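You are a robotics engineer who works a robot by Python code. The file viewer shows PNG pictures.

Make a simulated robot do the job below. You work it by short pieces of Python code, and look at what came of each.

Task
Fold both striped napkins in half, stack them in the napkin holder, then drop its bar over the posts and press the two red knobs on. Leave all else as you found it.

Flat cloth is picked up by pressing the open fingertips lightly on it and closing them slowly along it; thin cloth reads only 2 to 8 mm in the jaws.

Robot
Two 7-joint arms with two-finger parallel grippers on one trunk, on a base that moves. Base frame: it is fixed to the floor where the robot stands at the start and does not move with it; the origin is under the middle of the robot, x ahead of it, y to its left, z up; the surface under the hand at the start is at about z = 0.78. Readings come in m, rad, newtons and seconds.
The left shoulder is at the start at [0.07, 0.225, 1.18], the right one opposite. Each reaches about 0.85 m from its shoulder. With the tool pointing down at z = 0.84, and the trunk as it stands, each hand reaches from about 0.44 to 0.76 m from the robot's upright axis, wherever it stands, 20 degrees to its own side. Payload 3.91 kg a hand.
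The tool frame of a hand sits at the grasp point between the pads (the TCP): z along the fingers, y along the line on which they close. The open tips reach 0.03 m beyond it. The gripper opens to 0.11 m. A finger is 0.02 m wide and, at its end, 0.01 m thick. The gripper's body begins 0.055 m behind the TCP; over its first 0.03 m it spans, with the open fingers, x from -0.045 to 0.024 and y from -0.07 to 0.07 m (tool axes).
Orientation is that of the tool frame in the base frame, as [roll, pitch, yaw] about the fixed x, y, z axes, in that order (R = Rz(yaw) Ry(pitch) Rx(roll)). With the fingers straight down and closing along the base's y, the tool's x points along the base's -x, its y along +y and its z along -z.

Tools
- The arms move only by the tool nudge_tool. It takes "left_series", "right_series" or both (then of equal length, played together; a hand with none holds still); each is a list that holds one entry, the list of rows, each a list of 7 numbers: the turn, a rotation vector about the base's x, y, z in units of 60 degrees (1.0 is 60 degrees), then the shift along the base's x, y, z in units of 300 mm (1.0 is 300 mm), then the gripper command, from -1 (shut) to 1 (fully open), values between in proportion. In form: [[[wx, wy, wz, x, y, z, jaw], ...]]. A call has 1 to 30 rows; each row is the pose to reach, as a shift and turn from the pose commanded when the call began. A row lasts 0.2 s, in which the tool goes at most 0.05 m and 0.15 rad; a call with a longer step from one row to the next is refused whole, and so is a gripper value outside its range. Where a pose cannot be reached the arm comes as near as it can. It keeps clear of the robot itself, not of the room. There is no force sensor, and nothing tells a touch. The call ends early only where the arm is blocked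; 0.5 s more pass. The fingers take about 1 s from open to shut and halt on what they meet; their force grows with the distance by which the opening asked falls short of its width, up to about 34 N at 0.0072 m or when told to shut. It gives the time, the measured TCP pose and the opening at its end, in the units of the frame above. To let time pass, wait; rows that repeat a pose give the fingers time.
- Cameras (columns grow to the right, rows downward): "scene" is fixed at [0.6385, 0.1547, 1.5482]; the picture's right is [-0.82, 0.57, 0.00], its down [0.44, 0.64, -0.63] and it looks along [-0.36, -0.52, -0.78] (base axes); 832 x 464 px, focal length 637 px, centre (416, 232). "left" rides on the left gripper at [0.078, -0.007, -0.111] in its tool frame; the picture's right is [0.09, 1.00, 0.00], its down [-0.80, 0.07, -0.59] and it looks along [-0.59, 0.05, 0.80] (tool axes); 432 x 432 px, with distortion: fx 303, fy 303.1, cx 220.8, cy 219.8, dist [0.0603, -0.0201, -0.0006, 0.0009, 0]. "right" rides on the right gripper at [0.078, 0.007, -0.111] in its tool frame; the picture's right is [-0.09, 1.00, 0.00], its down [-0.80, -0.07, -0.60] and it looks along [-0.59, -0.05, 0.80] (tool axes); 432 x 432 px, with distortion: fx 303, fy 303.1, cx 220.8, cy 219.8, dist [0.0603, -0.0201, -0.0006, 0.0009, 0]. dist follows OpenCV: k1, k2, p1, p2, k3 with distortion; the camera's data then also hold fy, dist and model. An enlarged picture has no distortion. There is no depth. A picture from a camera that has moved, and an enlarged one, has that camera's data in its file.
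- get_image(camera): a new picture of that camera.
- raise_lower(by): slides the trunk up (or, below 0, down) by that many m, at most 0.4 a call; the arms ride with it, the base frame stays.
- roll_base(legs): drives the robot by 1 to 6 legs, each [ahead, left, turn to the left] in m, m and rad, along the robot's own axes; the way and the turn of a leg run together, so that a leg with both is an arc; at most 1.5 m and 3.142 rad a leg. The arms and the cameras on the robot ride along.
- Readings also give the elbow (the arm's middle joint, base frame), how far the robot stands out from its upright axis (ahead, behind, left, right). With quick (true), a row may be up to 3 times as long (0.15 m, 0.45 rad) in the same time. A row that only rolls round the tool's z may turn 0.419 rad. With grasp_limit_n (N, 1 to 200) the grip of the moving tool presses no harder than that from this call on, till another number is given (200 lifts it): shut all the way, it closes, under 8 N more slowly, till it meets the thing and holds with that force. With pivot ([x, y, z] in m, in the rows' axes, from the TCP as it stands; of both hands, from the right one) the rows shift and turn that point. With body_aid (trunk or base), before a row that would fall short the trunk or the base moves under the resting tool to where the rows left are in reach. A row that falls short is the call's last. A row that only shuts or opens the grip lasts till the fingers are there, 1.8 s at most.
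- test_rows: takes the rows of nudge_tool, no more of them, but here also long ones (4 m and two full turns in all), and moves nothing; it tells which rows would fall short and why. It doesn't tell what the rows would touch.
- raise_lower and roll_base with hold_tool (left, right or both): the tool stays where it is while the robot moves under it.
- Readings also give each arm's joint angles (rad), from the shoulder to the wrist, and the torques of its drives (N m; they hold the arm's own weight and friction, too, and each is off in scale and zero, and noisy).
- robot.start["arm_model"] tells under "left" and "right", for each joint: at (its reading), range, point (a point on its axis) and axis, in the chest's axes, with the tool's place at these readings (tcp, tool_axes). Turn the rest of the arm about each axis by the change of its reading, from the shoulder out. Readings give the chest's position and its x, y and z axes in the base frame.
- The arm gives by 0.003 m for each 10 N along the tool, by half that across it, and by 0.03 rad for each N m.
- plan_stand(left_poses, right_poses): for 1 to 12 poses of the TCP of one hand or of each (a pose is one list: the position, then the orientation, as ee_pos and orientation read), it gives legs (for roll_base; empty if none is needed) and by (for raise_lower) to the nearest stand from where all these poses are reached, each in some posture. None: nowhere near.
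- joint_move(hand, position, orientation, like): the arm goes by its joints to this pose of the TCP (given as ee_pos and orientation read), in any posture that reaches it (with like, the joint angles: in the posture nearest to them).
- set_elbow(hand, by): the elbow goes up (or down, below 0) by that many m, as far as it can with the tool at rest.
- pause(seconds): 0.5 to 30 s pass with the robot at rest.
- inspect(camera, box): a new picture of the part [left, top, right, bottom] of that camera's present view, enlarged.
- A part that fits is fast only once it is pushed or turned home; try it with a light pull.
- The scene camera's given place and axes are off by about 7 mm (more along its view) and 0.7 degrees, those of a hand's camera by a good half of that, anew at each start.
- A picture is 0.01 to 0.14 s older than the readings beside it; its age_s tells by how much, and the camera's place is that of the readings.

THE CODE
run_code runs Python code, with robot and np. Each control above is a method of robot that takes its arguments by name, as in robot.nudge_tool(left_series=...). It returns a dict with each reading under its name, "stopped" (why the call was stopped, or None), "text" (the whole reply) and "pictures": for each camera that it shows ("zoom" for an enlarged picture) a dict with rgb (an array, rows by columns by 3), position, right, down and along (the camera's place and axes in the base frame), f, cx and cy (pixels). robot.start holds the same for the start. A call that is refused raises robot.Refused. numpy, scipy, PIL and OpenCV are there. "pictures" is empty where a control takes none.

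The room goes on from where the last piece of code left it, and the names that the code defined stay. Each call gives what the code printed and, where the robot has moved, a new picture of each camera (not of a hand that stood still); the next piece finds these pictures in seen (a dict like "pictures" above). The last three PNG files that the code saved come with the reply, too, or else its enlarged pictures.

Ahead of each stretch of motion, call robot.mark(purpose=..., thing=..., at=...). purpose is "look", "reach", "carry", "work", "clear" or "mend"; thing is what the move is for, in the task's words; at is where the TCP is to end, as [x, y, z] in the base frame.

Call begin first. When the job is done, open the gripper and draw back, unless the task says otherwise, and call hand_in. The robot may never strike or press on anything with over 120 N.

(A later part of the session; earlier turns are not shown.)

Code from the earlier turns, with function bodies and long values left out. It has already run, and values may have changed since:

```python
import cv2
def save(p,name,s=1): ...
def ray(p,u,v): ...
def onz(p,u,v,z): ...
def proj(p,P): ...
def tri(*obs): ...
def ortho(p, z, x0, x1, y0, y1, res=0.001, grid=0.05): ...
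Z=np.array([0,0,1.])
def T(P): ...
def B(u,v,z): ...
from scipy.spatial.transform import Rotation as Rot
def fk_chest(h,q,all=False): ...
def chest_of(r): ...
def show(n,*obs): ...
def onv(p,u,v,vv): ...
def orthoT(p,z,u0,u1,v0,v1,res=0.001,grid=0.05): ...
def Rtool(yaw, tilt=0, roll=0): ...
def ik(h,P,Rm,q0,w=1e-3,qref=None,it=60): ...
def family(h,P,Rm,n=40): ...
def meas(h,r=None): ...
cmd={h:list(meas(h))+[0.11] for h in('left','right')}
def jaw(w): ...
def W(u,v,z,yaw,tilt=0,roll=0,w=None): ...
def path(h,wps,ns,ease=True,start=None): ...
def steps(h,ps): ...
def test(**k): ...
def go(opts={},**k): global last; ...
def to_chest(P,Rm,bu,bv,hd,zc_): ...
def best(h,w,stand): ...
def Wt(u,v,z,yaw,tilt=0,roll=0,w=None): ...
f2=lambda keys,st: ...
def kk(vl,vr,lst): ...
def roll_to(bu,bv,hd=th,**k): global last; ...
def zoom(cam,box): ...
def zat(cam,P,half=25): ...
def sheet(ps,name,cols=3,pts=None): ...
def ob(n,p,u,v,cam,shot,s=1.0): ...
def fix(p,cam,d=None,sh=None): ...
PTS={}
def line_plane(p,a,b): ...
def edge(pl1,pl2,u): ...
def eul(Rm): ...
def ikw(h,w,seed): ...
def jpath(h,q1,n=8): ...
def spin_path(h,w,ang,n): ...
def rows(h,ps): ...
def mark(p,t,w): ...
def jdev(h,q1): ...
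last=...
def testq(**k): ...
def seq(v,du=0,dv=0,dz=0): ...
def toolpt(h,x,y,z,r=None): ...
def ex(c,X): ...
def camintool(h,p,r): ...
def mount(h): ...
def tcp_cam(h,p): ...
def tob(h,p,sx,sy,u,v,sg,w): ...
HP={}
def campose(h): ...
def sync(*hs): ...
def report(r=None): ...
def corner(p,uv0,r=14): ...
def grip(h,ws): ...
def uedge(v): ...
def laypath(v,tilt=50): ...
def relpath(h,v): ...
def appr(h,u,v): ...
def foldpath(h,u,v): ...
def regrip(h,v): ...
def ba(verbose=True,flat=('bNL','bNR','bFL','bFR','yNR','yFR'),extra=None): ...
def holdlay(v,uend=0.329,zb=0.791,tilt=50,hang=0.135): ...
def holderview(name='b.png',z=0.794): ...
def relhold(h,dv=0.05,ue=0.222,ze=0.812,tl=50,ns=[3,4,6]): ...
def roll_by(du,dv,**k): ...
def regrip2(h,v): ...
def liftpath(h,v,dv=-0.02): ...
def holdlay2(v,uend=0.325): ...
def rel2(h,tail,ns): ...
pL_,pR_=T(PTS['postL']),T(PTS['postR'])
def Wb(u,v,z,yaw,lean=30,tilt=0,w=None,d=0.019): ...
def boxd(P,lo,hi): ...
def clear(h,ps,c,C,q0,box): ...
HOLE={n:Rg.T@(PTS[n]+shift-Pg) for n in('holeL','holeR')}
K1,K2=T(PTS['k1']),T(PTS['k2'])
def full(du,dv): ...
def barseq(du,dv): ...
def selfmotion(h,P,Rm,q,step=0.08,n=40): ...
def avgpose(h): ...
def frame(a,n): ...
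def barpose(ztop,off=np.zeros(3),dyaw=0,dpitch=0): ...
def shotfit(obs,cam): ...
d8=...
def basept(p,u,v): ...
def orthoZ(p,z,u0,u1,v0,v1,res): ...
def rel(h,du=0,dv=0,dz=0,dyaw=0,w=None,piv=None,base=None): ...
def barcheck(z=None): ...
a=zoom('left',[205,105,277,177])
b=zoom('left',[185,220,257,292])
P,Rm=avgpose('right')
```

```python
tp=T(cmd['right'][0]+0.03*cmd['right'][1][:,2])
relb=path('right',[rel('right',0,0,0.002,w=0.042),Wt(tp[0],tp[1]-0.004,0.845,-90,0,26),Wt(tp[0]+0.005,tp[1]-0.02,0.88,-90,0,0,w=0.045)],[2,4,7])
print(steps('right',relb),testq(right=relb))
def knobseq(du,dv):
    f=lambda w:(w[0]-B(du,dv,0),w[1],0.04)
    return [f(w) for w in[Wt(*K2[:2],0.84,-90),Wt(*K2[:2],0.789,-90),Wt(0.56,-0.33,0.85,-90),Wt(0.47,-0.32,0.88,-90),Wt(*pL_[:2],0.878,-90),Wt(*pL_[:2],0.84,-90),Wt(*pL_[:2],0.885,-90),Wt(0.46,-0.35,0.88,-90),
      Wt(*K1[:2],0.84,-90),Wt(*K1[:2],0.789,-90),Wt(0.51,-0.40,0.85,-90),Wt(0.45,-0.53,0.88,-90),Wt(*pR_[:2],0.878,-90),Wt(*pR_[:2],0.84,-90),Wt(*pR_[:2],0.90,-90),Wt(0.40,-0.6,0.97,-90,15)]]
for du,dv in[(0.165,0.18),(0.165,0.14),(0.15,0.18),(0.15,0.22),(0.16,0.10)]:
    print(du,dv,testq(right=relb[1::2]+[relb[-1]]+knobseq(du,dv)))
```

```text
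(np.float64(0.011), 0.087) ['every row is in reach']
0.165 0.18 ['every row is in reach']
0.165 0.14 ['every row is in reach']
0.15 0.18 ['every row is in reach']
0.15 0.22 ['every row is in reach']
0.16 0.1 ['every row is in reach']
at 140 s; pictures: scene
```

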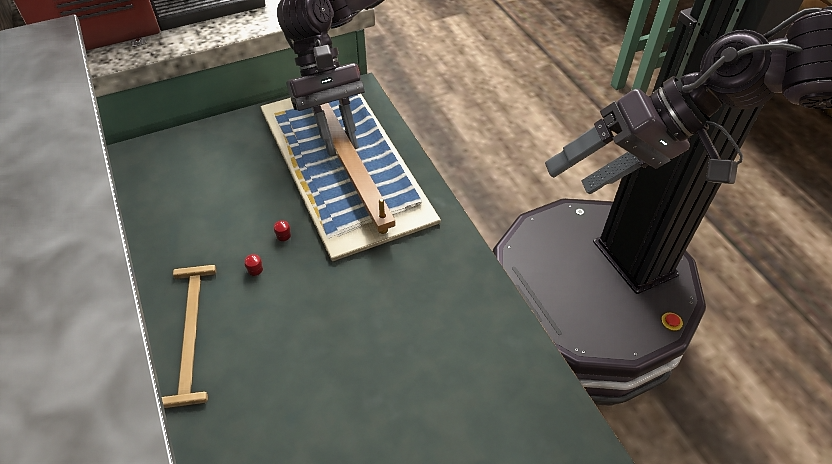

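```python
mark('clear','bar of the napkin holder',relb[-1])
go(right=relb)
mark('reach','first red knob',Wt(*K2[:2],0.789,-90))
roll_by(0.162,0.145)
```

```text
t 143.1 stopped None chest [-0.1844 -0.3699  1.3276]
left TCP [ 0.1823 -0.1417  0.9959] tip [ 0.2017 -0.1498  0.9745] err mm [0.1 0.1 0.1] rot err [-0. -0. -0.] open 0.0796 
   q [0.979, 1.644, -1.815, 2.45, -0.002, -0.534, -0.01] elbow [-0.12  0.15  1.32] tau [4.73, 5.29, 4.92, 4.98, 1.04, 0.28, 0.04]
right TCP [ 0.39   -0.5     0.9117] tip [ 0.39   -0.5     0.8817] err mm [1.  0.9 1.7] rot err [0.002 0.002 0.007] open 0.0444 
   q [0.567, -0.108, 0.059, 1.091, -0.96, -1.716, 2.531] elbow [ 0.06 -0.57  1.08] tau [15.54, -1.44, -0.6, 7.95, 0.06, 0.1, 0.06]
leg [0.1622 0.1448 0.    ]
t 145.4 stopped None chest [-0.0236 -0.2296  1.3275]
left TCP [ 0.3425 -0.0046  0.9962] tip [ 0.3619 -0.0129  0.9748] err mm [0. 0. 0.] rot err [0. 0. 0.] open 0.0796 
   q [0.979, 1.646, -1.815, 2.452, -0.002, -0.534, -0.012] elbow [0.04 0.29 1.32] tau [4.08, 5.79, 4.7, 5.64, 1.04, 0.08, -0.04]
right TCP [ 0.5477 -0.3645  0.9105] tip [ 0.5476 -0.3644  0.8805] err mm [0. 0. 0.] rot err [0. 0. 0.] open 0.0444 
   q [0.567, -0.108, 0.061, 1.093, -0.962, -1.717, 2.531] elbow [ 0.22 -0.43  1.08] tau [15.02, -2.63, -0.35, 8.39, -0.13, -0.03, 0.05]
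at 145 s; pictures: scene, right, left
```

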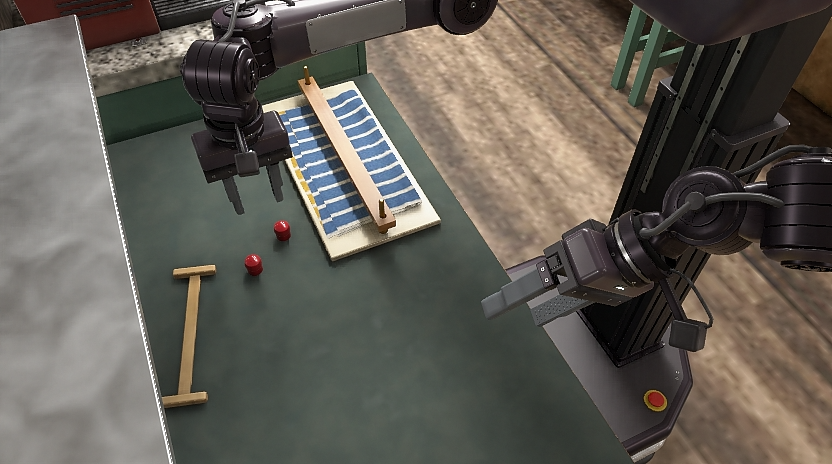

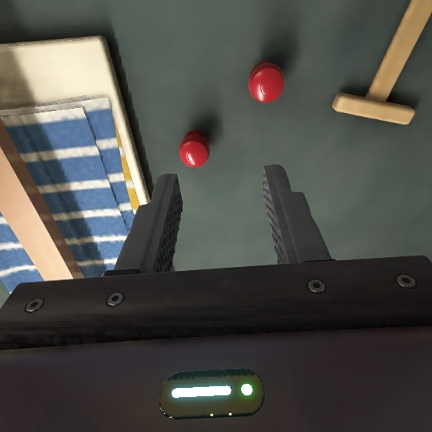

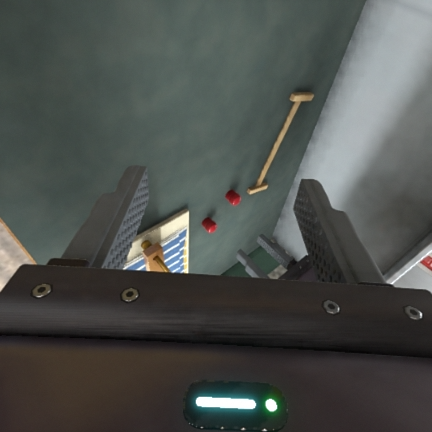

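```python
ZK={n:zat('right',PTS[n],36) for n in('k1','k2')}
def circ(im,p,c,r,col=(0,255,255)):
    a=np.linspace(0,2*np.pi,60);uv=proj(p,c+r*np.stack([np.cos(a),np.sin(a),0*a],1))
    cv2.polylines(im,[np.round(uv*16).astype(np.int32)],True,col,1,cv2.LINE_AA,4)
ims=[]
for n,p in ZK.items():
    q=fix(p,'right');im=np.ascontiguousarray(p['rgb'].copy());c0_=PTS[n].copy()
    for z,r in[(0.8065,0.004),(0.802,0.0105),(0.781,0.0095)]: circ(im,q,np.r_[c0_[:2],z],r)
    ims.append(im)
save(np.hstack(ims),'a.png',1.5)
s1=zoom('scene',[340,170,440,260]);s2=zat('scene',PTS['postR'],39)
sheet([fix(s1,'scene'),fix(s2,'scene')],'b.png',1,[PTS['postL'],PTS['postR']])
sk=zoom('scene',[225,205,310,290]);im=np.ascontiguousarray(sk['rgb'].copy())
for n in('k1','k2'):
    for z,r in[(0.8065,0.004),(0.802,0.0105),(0.781,0.0095)]: circ(im,fix(sk,'scene'),np.r_[PTS[n][:2],z],r)
save(im,'c.png',1.5)
```

```text
at 145 s; pictures: a.png, b.png, c.png
```

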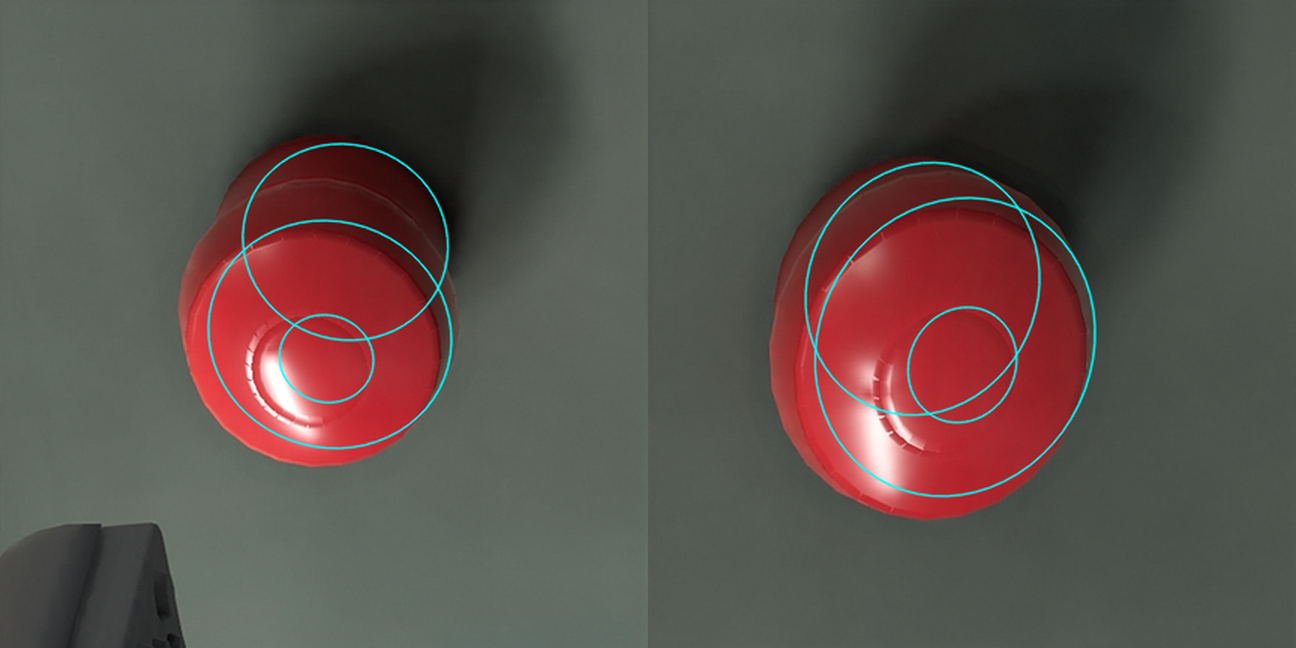

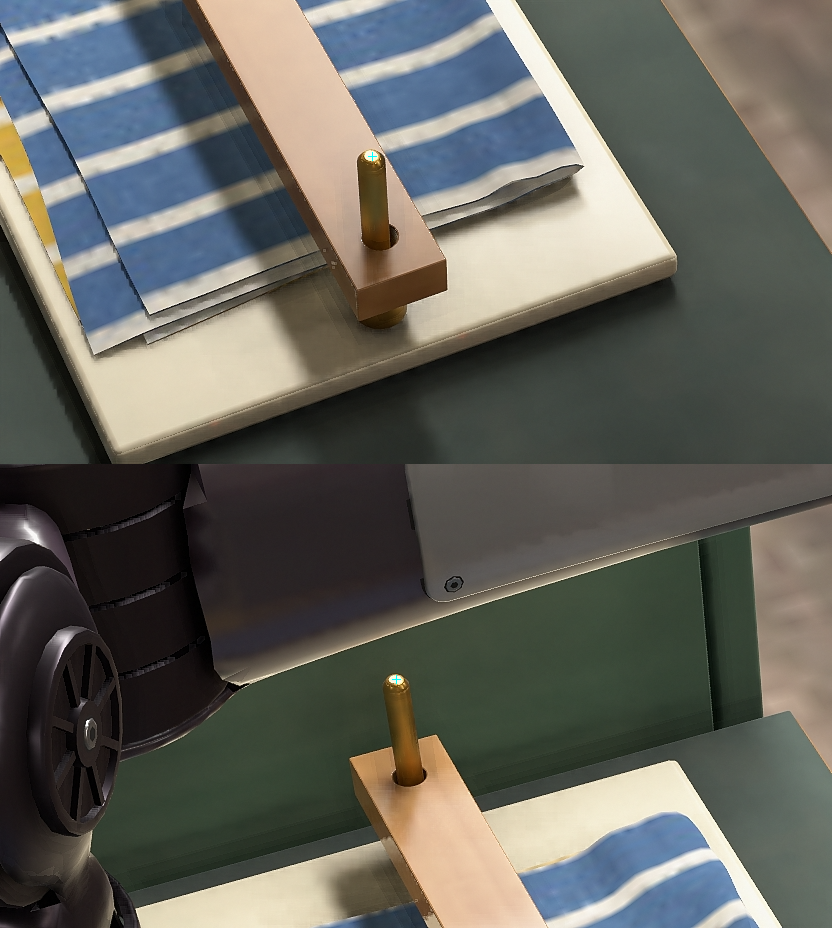

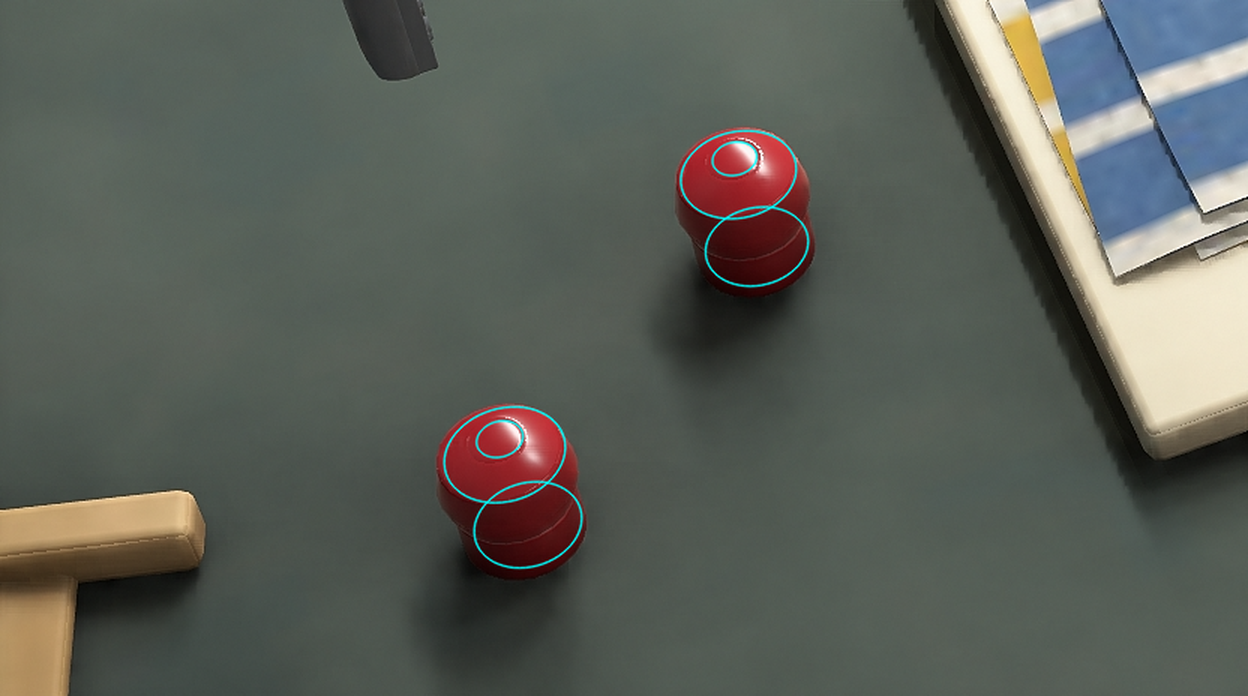

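```python
def sync2(h):
    p,Rm=avgpose(h);cmd[h][0]=p;cmd[h][1]=Rm
sync2('right')
pr=path('right',[Wt(K2[0]-0.002,K2[1]-0.001,0.828,-90),Wt(*K2[:2],0.7865,-90,w=0.042)],[6,5]);print(testq(right=pr))
go(right=pr)
def knobview(name,z0=0.78,c=None):
    p=zoom('right',[165,125,275,235]);q=fix(p,'right');im=np.ascontiguousarray(p['rgb'].copy())
    P,Rm=tcp_cam('right',HP['right']);ax=Rm[:,2]
    def ring(zk,r,col):
        cc=P+Rm@c+Z*0-Rm[:,2]*zk;a=np.linspace(0,2*np.pi,60);uv=proj(q,cc+r*(np.cos(a)[:,None]*Rm[:,0]+np.sin(a)[:,None]*Rm[:,1]))
        cv2.polylines(im,[np.round(uv*16).astype(np.int32)],True,col,1,cv2.LINE_AA,4)
    for zk,r in[(0.0265,0.0045),(0.022,0.011),(0.0,0.011)]: ring(zk,r,(0,255,255))
    save(im,name,2);return p
kv=knobview('a.png',c=np.array([0,0,0.0365]))
```

```text
['every row is in reach']
t 148.8 stopped None chest [-0.0241 -0.23    1.3275]
left TCP [ 0.3422 -0.0047  0.9962] tip [ 0.3615 -0.013   0.9749] err mm [-0.4 -0.1  0.1] rot err [0. 0. 0.] open 0.0796 
   q [0.979, 1.646, -1.815, 2.452, 0.0, -0.534, -0.012] elbow [0.04 0.29 1.32] tau [4.4, 5.01, 4.66, 5.01, 1.01, 0.26, -0.06]
right TCP [ 0.5821 -0.3359  0.8148] tip [ 0.5821 -0.3359  0.7848] err mm [-0.9 -1.6 -1.7] rot err [-0.001 -0.    -0.001] open 0.0424 
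   q [0.791, -0.056, -0.305, 0.506, -0.564, -1.23, 2.361] elbow [ 0.27 -0.43  1.13] tau [17.42, -1.56, 1.72, 7.89, -0.03, 0.06, 0.07]
at 149 s; pictures: scene, right, a.png
```

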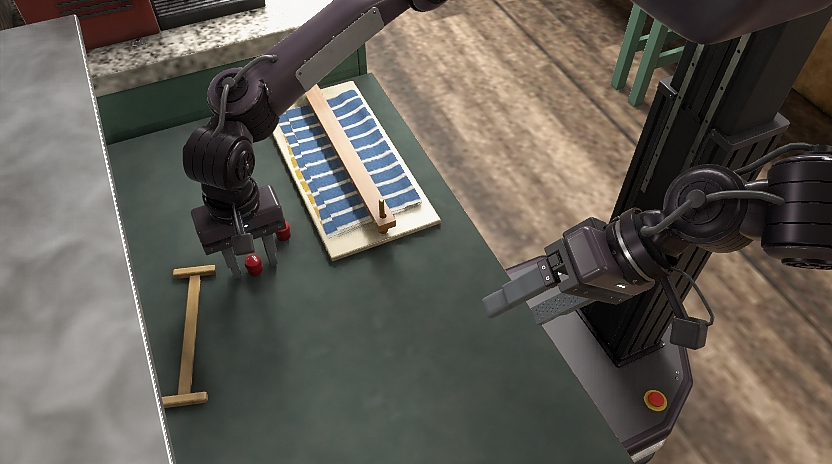

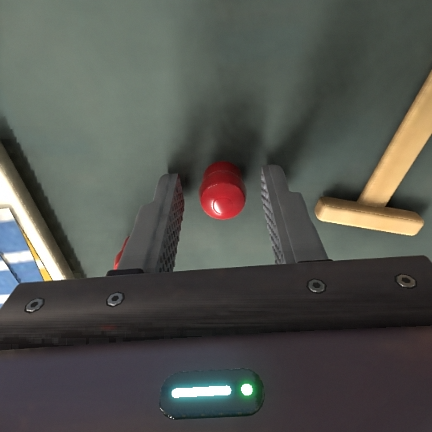

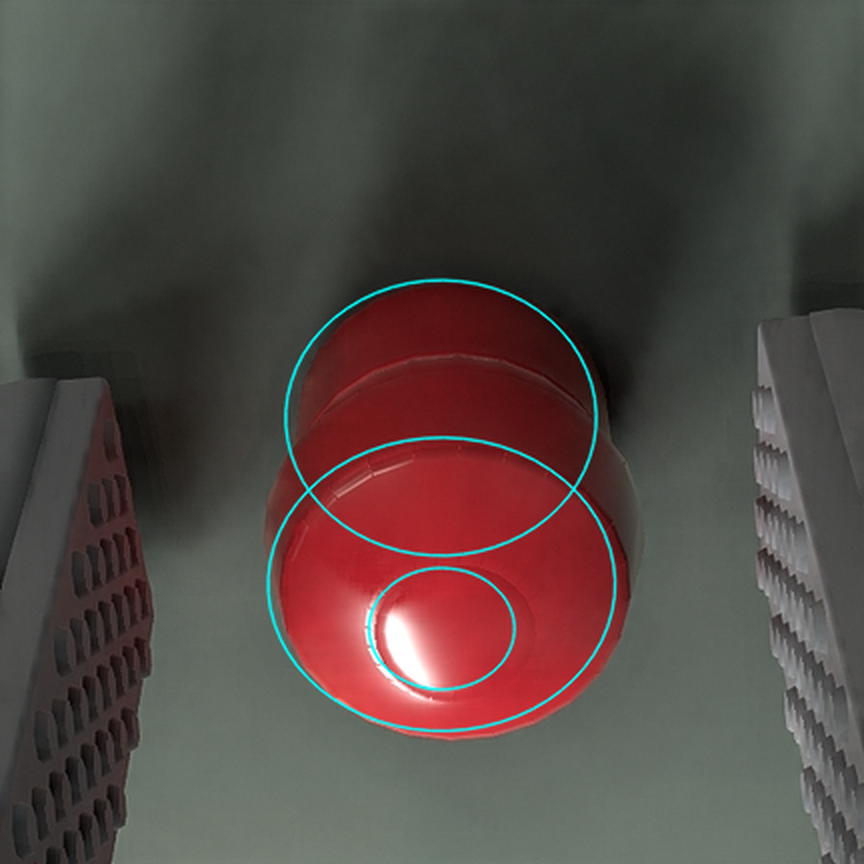

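```python
go(right=grip('right',[0.03,0.0]))
kv1=knobview('a.png',c=np.array([0,0,0.0365]))
Pk1=avgpose('right');print(T(Pk1[0]),Pk1[1].T@(np.r_[PTS['k2'][:2],0.78]-Pk1[0]))
pr=path('right',[Wt(K2[0]-0.004,K2[1],0.822,-90),Wt(0.48,-0.324,0.874,-90),Wt(pL_[0],pL_[1]+0.001,0.8725,-90)],[4,5,6]);print(testq(right=pr),steps('right',pr))
if last['right_opening']>0.019:
    mark('carry','first red knob',pr[-1]);go(right=pr)
    kv2=knobview('b.png',c=np.array([0,0,0.0365]))
    s1=zoom('scene',[340,150,440,228]);P,Rm=avgpose('right');kb=P+Rm@[0,0,0.0355];print('knob bottom - post',T(kb-PTS['postL']));sheet([fix(s1,'scene')],'c.png',1,[PTS['postL'],kb])
```

```text
t 150.0 stopped None chest [-0.025  -0.2292  1.3263]
left TCP [ 0.3421 -0.0046  0.9961] tip [ 0.3614 -0.0129  0.9748] err mm [-0.5 -0.1 -0. ] rot err [0. 0. 0.] open 0.0796 
   q [0.979, 1.646, -1.815, 2.452, 0.0, -0.534, -0.012] elbow [0.04 0.29 1.32] tau [4.53, 4.61, 4.46, 5.21, 0.95, 0.21, 0.0]
right TCP [ 0.5815 -0.335   0.8149] tip [ 0.5815 -0.335   0.7849] err mm [-1.5 -0.7 -1.6] rot err [-0.     0.002 -0.001] open 0.0233 
   q [0.798, -0.059, -0.307, 0.492, -0.555, -1.227, 2.354] elbow [ 0.27 -0.44  1.13] tau [17.58, -1.56, 1.23, 7.27, -0.05, 0.01, 0.06]
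[ 0.5822 -0.3341  0.8145] [-0.0002  0.0008  0.0345]
['every row is in reach'] (np.float64(0.0281), 0.0)
t 154.7 stopped None chest [-0.0272 -0.2305  1.3259]
left TCP [ 0.3432 -0.0053  0.9971] tip [ 0.3626 -0.0135  0.9757] err mm [ 0.7 -0.7  0.9] rot err [-0.001  0.001  0.002] open 0.0796 
   q [0.981, 1.642, -1.813, 2.449, -0.005, -0.534, -0.007] elbow [0.04 0.29 1.32] tau [4.57, 5.23, 4.54, 5.02, 0.96, 0.23, -0.01]
right TCP [ 0.3882 -0.3148  0.9021] tip [ 0.3881 -0.3148  0.8721] err mm [ 0.5 -1.1 -0.4] rot err [-0.002  0.003 -0.001] open 0.0233 
   q [-0.007, -0.035, -0.342, 1.803, -0.143, -1.81, 2.051] elbow [ 0.05 -0.44  1.02] tau [8.09, -4.01, -0.38, 7.83, 0.03, 0.09, 0.08]
knob bottom - post [0.0008 0.0003 0.0074]
at 155 s; pictures: scene, right, a.png, b.png, c.png
```

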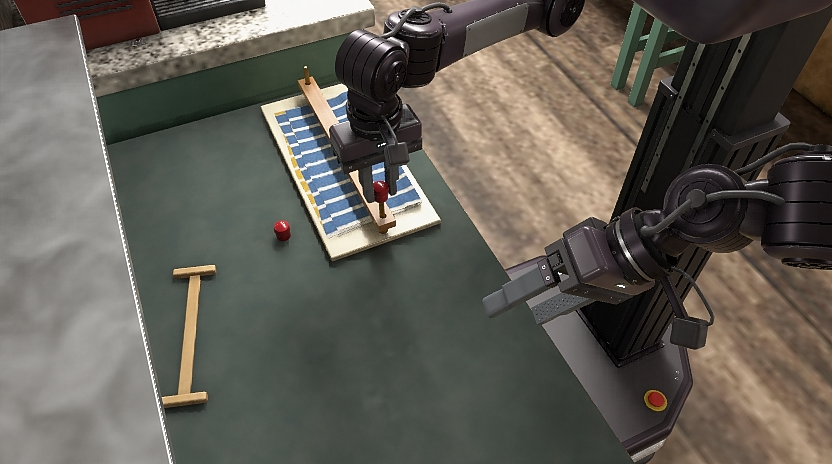

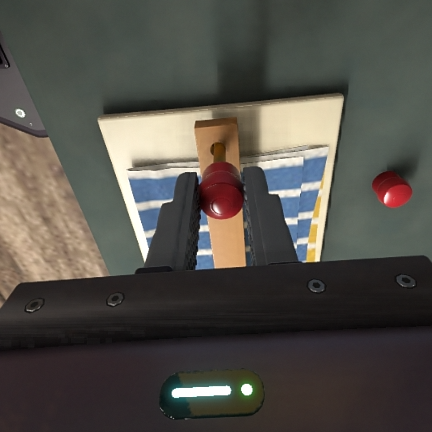

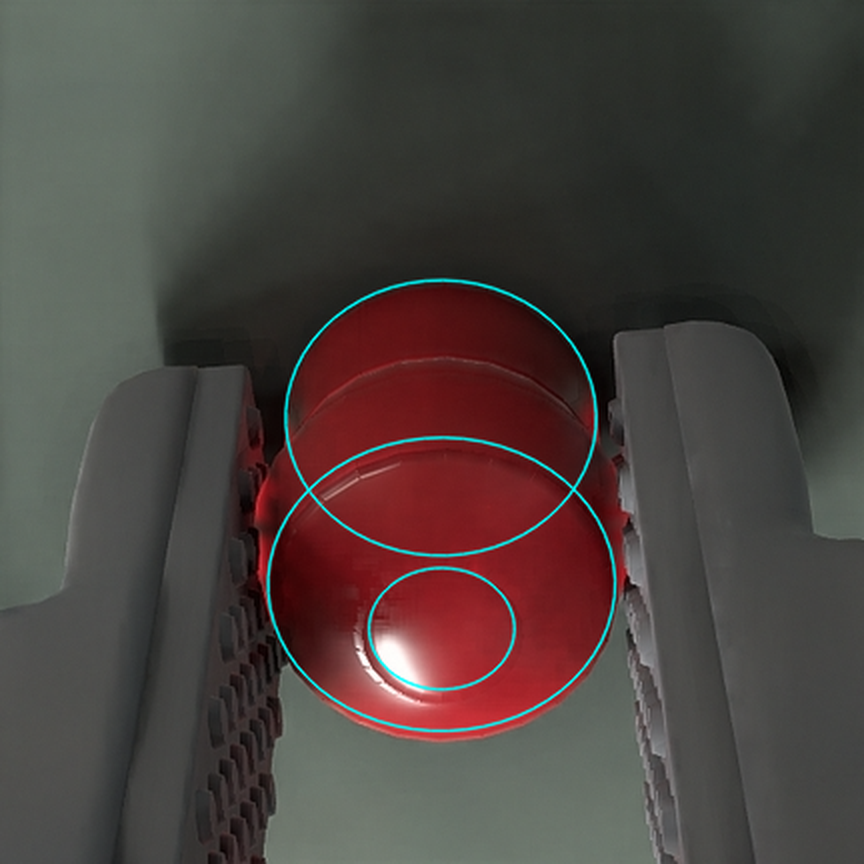

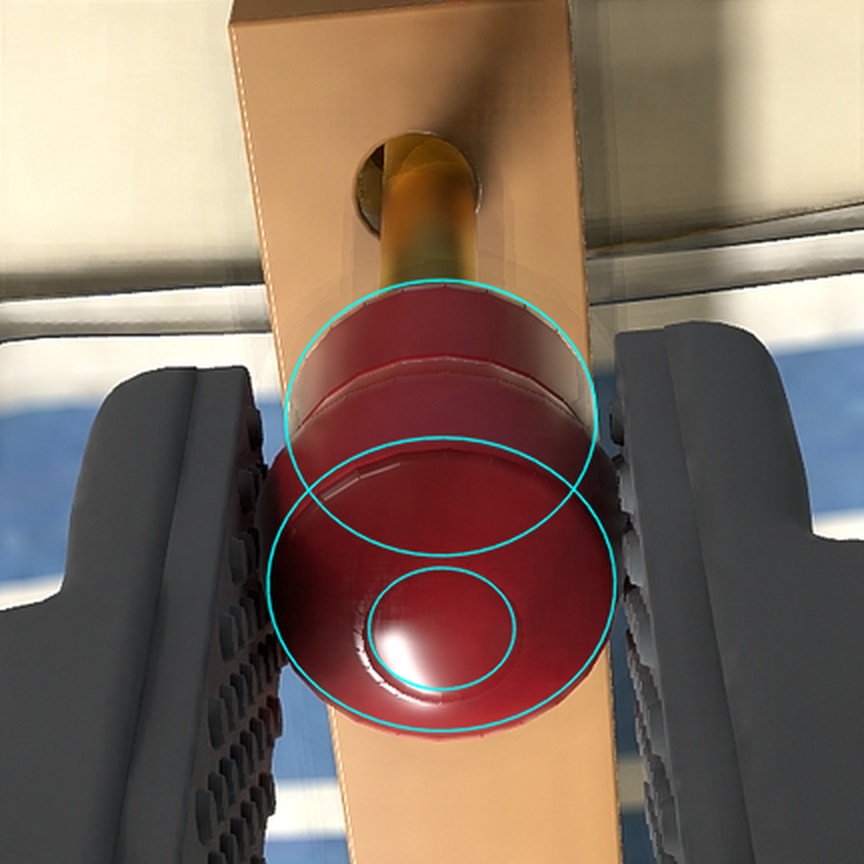

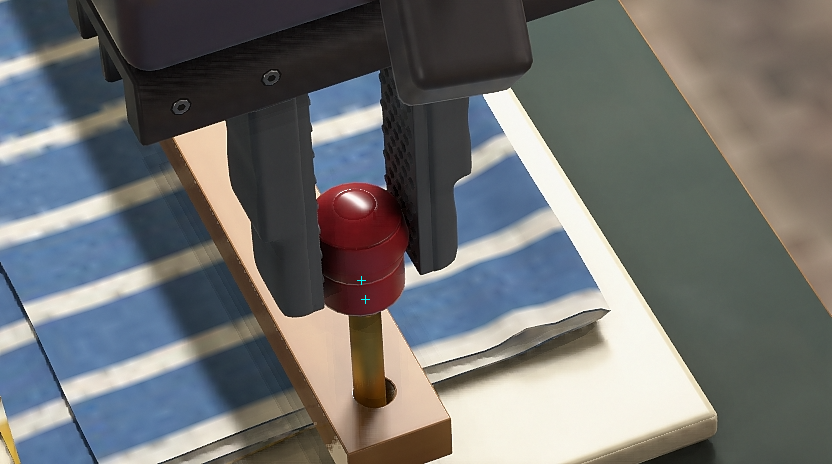

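```python
def align(post,kc=np.array([0.0002,0.0,0.0355]),sbox=None):
    p=zoom('right',[180,120,260,200]);q=fix(p,'right');im=np.ascontiguousarray(p['rgb'].copy())
    P,Rm=tcp_cam('right',HP['right']);kb=P+Rm@kc;print('knob bottom-post (cam)',T(kb-PTS[post]))
    for z in(0.8243,0.835,0.845): circ(im,q,np.r_[kb[:2],z],0.004,(0,255,0))
    circ(im,q,kb,0.011);save(im,'a.png',2)
    s=zat('scene',kb,39);im=np.ascontiguousarray(s['rgb'].copy());qs=fix(s,'scene')
    for zk,r in[(0.0265,0.0048),(0.0,0.011)]: circ(im,qs,np.r_[PTS[post][:2],kb[2]+zk],r)
    save(im,'b.png',1.5)
align('postL')
```

```text
knob bottom-post (cam) [0.0004 0.0001 0.0074]
at 155 s; pictures: a.png, b.png
```

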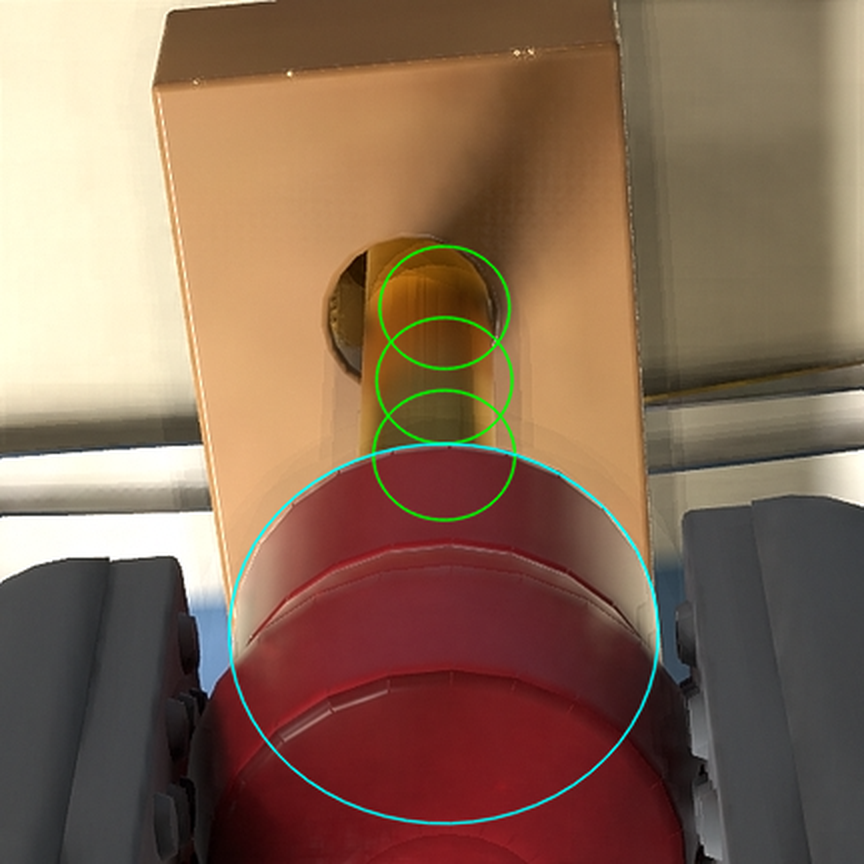

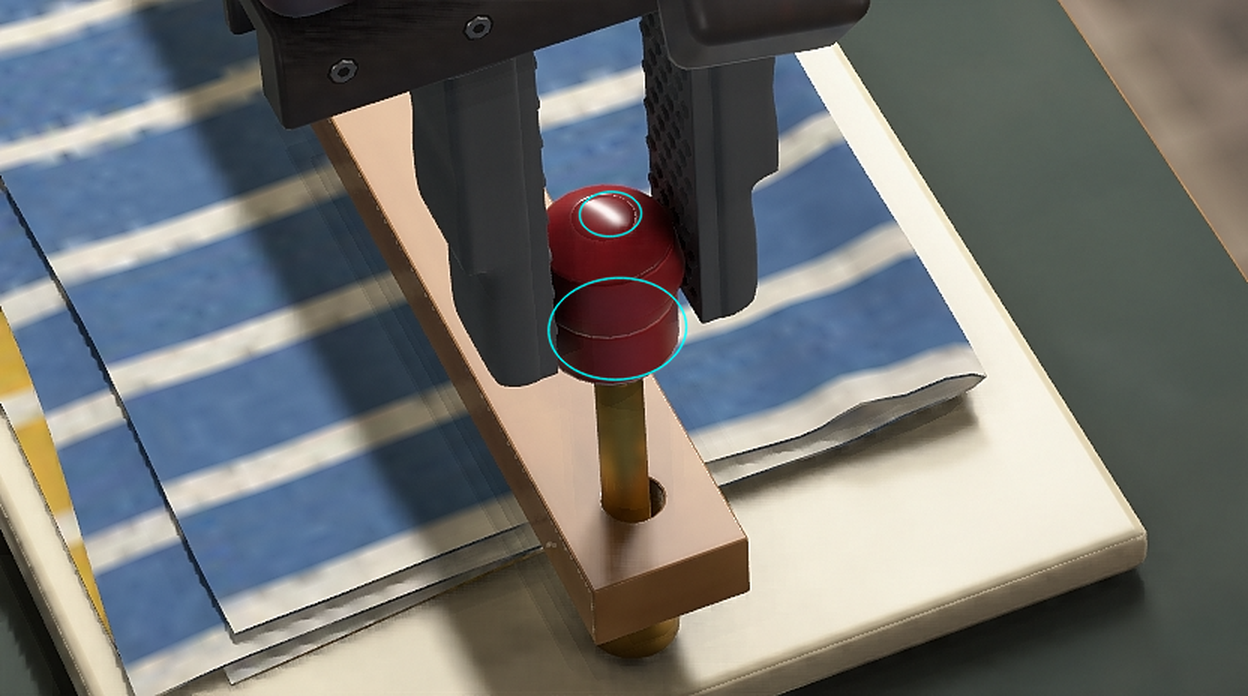

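```python
mark('work','first red knob',rel('right',0,0,-0.028))
go(right=path('right',[rel('right',-0.0008,-0.0002,-0.005),rel('right',-0.0008,-0.0002,-0.0155)],[3,5]))
align('postL')
```

```text
t 156.5 stopped None chest [-0.027  -0.2304  1.3259]
left TCP [ 0.3434 -0.0052  0.997 ] tip [ 0.3627 -0.0135  0.9756] err mm [ 0.9 -0.6  0.8] rot err [-0.001  0.001  0.002] open 0.0796 
   q [0.981, 1.642, -1.813, 2.449, -0.005, -0.534, -0.007] elbow [0.04 0.29 1.32] tau [4.41, 5.87, 4.81, 5.86, 1.07, 0.18, -0.07]
right TCP [ 0.386  -0.3139  0.887 ] tip [ 0.3859 -0.3139  0.857 ] err mm [-0.9  0.   0. ] rot err [-0.     0.002 -0.003] open 0.0233 
   q [-0.017, -0.023, -0.347, 1.775, -0.14, -1.768, 2.053] elbow [ 0.05 -0.44  1.03] tau [7.12, -3.12, -0.57, 8.65, 0.05, 0.04, 0.14]
knob bottom-post (cam) [-0.0018  0.001  -0.0076]
at 157 s; pictures: scene, right, a.png, b.png
```

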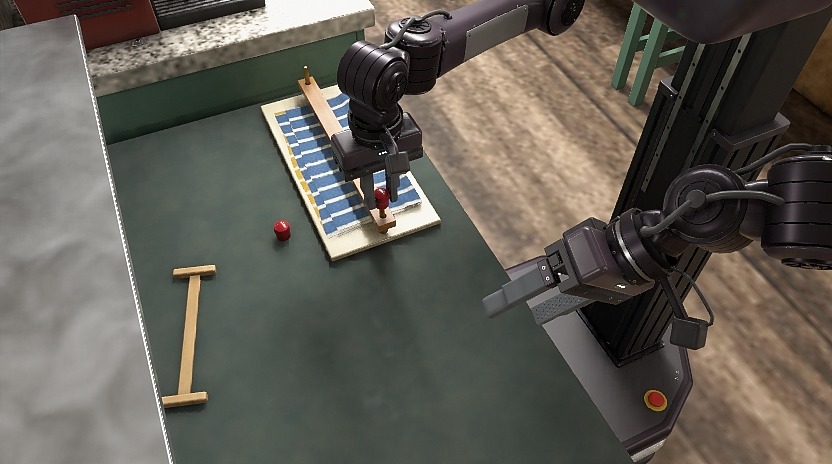

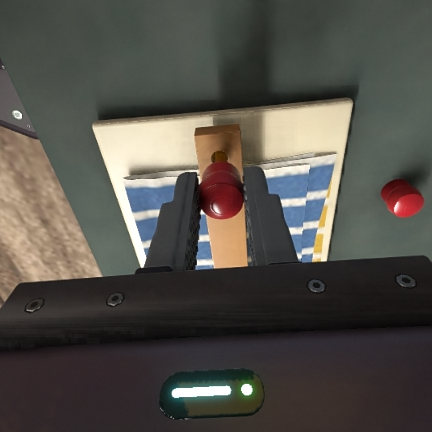

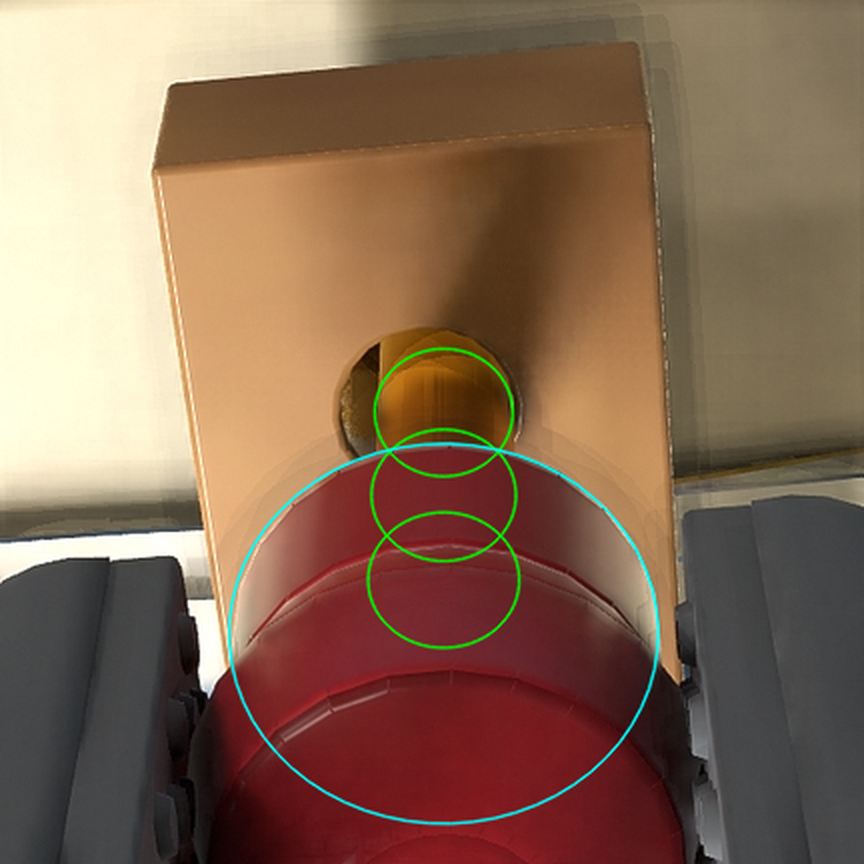

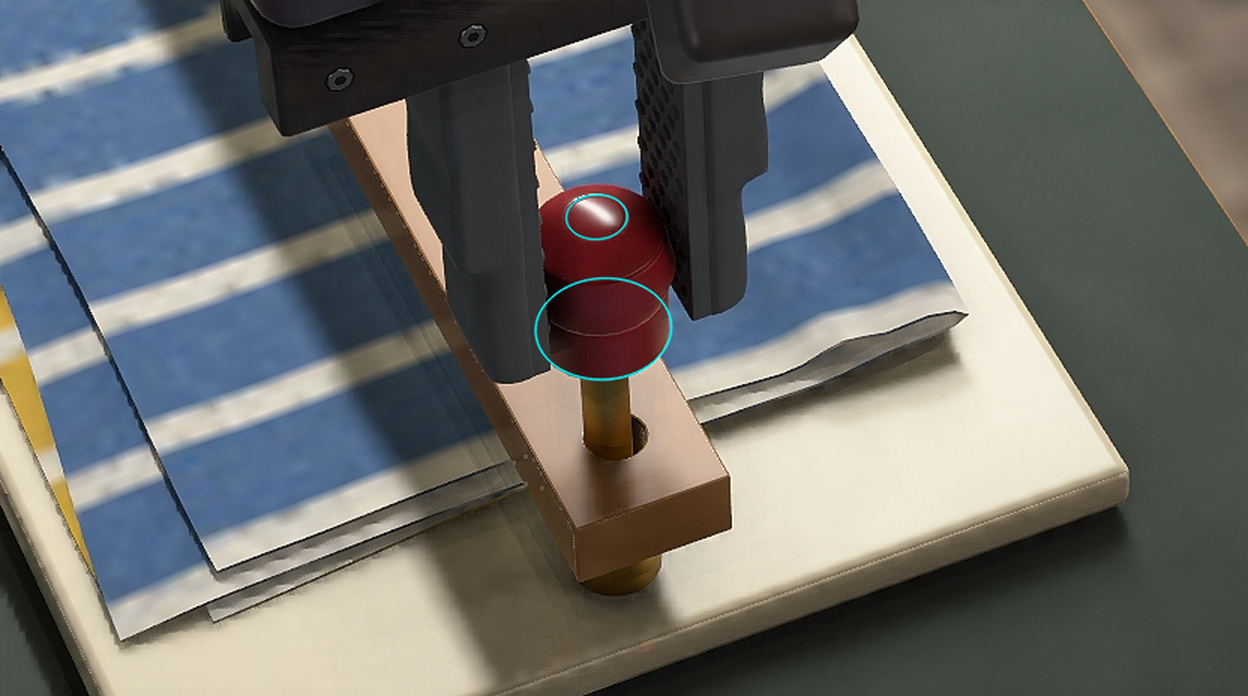

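```python
def kstate(post,name='b.png'):
    P,Rm=avgpose('right');print('depth by arm',round(PTS[post][2]-(P+Rm@[0,0,0.0355])[2],4),'give',round((P-cmd['right'][0])[2],4),'tau',last['right_joint torques'])
    s=zat('scene',PTS[post]-[0,0,0.015],39);im=np.ascontiguousarray(s['rgb'].copy());qs=fix(s,'scene')
    for z in np.arange(0.825,0.876,0.005):
        u,v=proj(qs,np.r_[PTS[post][:2],z]+B(0.003,0.0102,0));cv2.line(im,(int(u)-3,int(v)),(int(u)+3,int(v)),(0,255,255),1)
    save(im,name,1.5);return s
go(right=path('right',[rel('right',0,0,-0.014)],[6]));sA=kstate('postL')
```

```text
t 158.0 stopped None chest [-0.0306 -0.2311  1.3265]
left TCP [ 0.3408 -0.0065  0.9953] tip [ 0.3602 -0.0148  0.974 ] err mm [-1.7 -1.9 -0.8] rot err [-0.002  0.     0.001] open 0.0796 
   q [0.981, 1.637, -1.812, 2.442, -0.009, -0.532, -0.003] elbow [0.04 0.29 1.32] tau [5.09, 4.8, 5.04, 5.15, 0.93, 0.16, -0.05]
right TCP [ 0.3864 -0.3147  0.8838] tip [ 0.3865 -0.3147  0.8538] err mm [-0.5 -0.8 10.8] rot err [-0.001 -0.002 -0.002] open 0.0233 
   q [-0.01, -0.021, -0.349, 1.758, -0.134, -1.754, 2.051] elbow [ 0.05 -0.45  1.03] tau [1.08, -2.2, -1.19, 1.32, -0.13, 1.15, 0.06]
depth by arm 0.0109 give 0.0108 tau [1.08, -2.2, -1.19, 1.32, -0.13, 1.15, 0.06]
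at 158 s; pictures: scene, b.png
```

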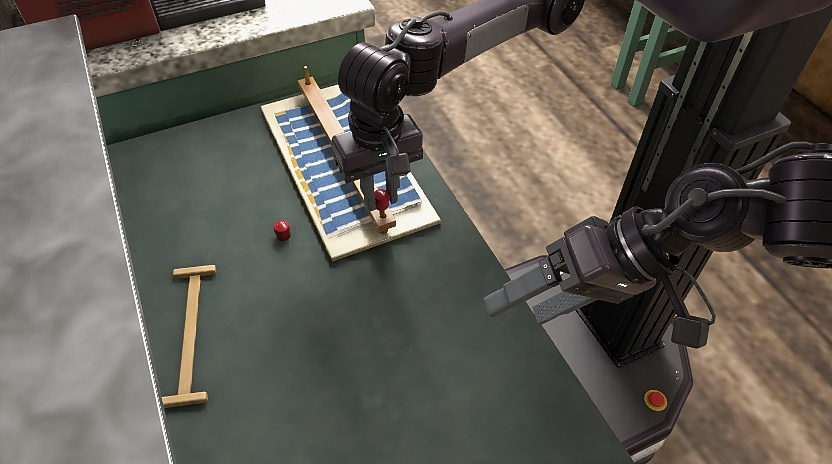

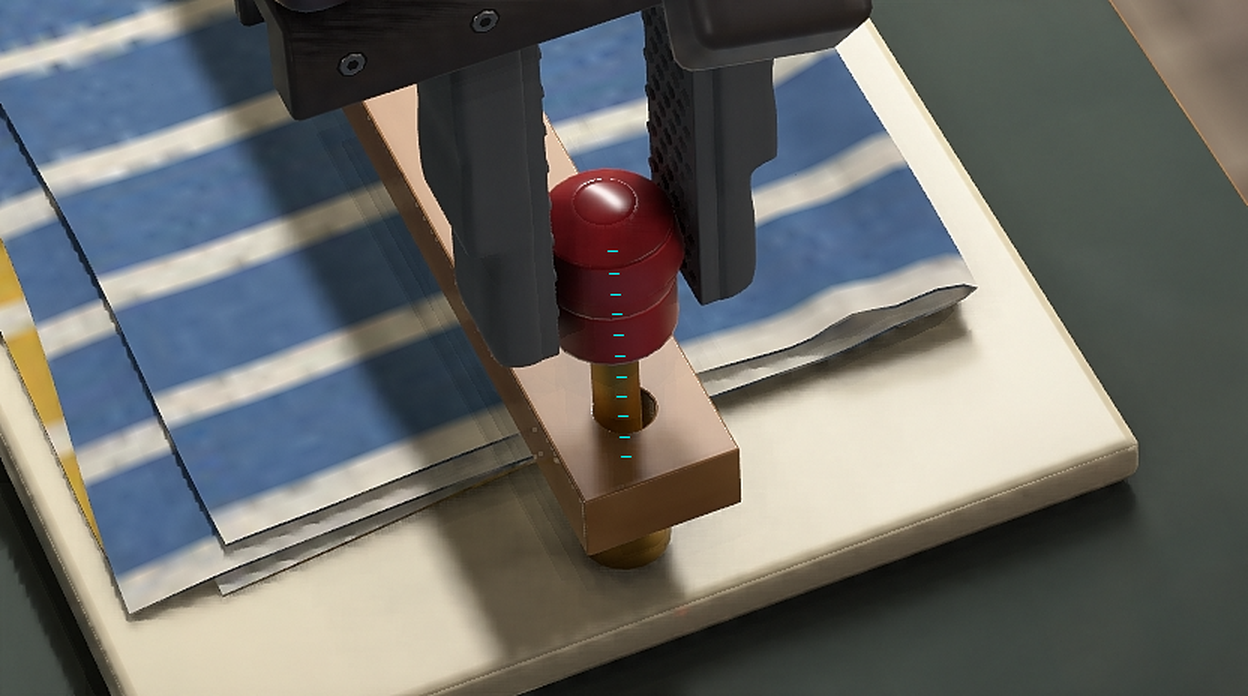

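```python
zhome=avgpose('right')[0][2]
go(right=path('right',[rel('right',0,0,-0.007)],[4]));sB=kstate('postL')
print(np.abs(sA['rgb'].astype(int)-sB['rgb']).mean())
```

```text
t 159.0 stopped None chest [-0.031  -0.2295  1.3271]
left TCP [ 0.34  -0.005  0.996] tip [ 0.3594 -0.0133  0.9747] err mm [-2.5 -0.4 -0.1] rot err [-0.002 -0.001  0.   ] open 0.0796 
   q [0.983, 1.637, -1.812, 2.443, -0.009, -0.534, -0.003] elbow [0.04 0.29 1.32] tau [4.84, 4.32, 4.96, 5.71, 0.98, 0.08, 0.05]
right TCP [ 0.3855 -0.3136  0.8803] tip [ 0.3857 -0.3136  0.8503] err mm [-1.4  0.3 14.3] rot err [ 0.001 -0.005 -0.003] open 0.0233 
   q [-0.012, -0.019, -0.351, 1.751, -0.134, -1.74, 2.051] elbow [ 0.06 -0.45  1.03] tau [-0.02, -1.19, -1.55, -1.53, -0.04, 1.41, 0.1]
depth by arm 0.015 give 0.0137 tau [-0.02, -1.19, -1.55, -1.53, -0.04, 1.41, 0.1]
2.790226431255526
at 159 s; pictures: scene, right, b.png
```

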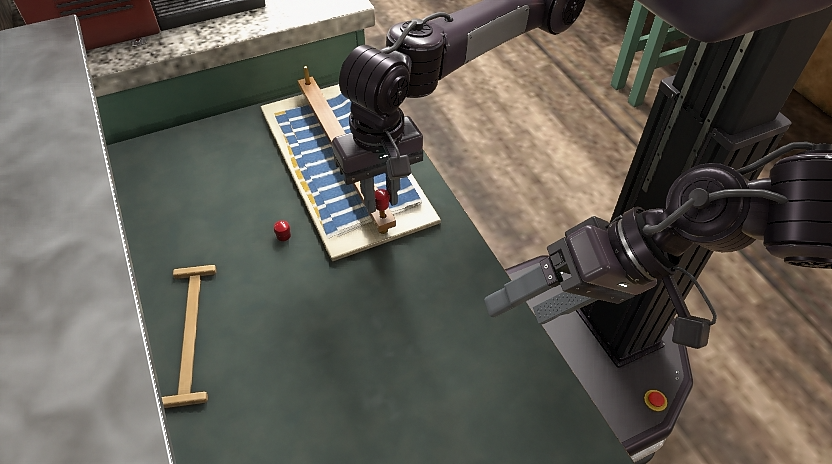

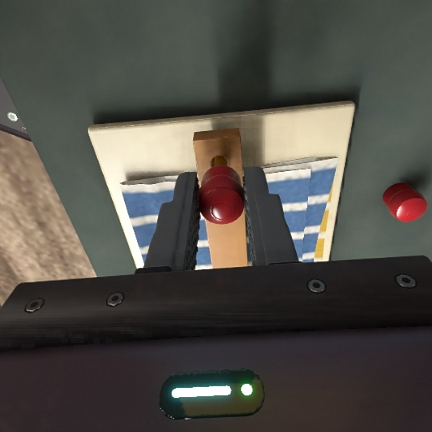

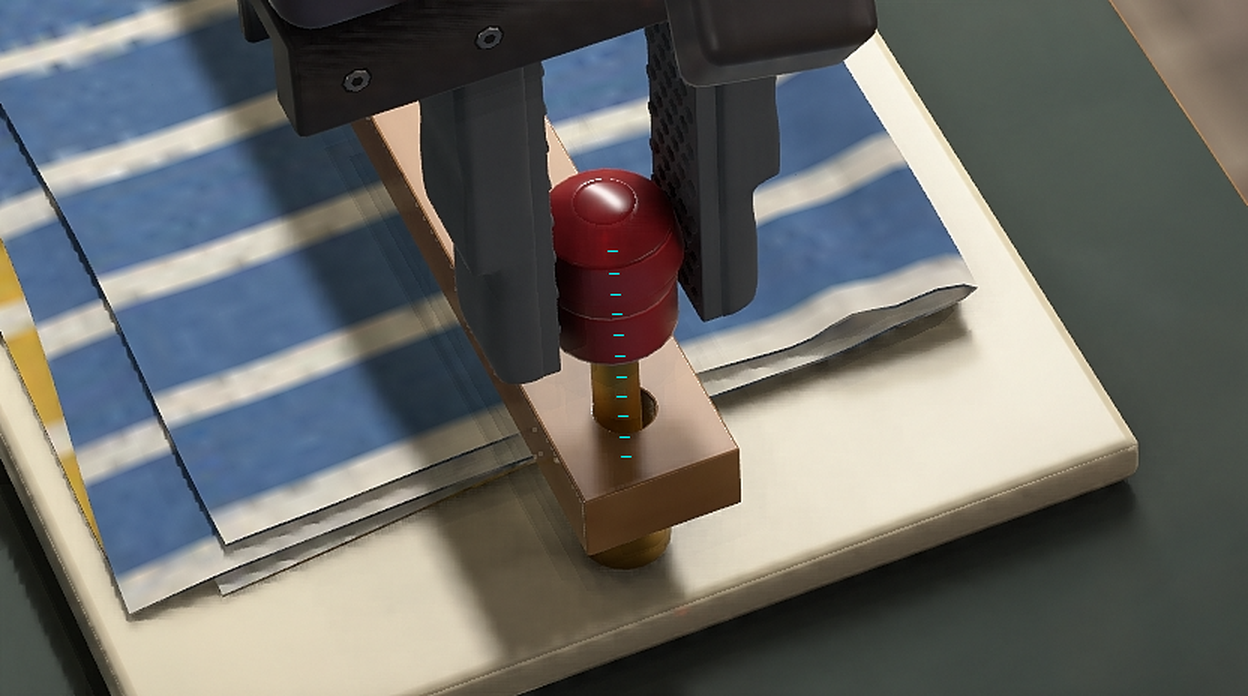

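```python
go(right=path('right',[rel('right',0,0,0.0140),rel('right',0,0,0.0175)],[4,3]));sC=kstate('postL')
```

```text
t 161.3 stopped None chest [-0.0269 -0.2304  1.327 ]
left TCP [ 0.3431 -0.0041  0.9969] tip [ 0.3625 -0.0123  0.9755] err mm [0.6 0.5 0.7] rot err [-0.001  0.001  0.001] open 0.0796 
   q [0.981, 1.642, -1.812, 2.449, -0.007, -0.534, -0.007] elbow [0.04 0.29 1.32] tau [4.54, 4.53, 4.76, 5.01, 1.0, 0.34, -0.03]
right TCP [ 0.386  -0.3131  0.8819] tip [ 0.3859 -0.3131  0.8519] err mm [-0.9  0.9 -1.6] rot err [-0.001  0.001 -0.002] open 0.0233 
   q [-0.017, -0.017, -0.356, 1.766, -0.127, -1.756, 2.049] elbow [ 0.05 -0.44  1.03] tau [6.31, -3.41, -0.88, 8.25, -0.02, 0.0, 0.13]
depth by arm 0.012 give -0.0008 tau [6.31, -3.41, -0.88, 8.25, -0.02, 0.0, 0.13]
at 161 s; pictures: scene, b.png
```

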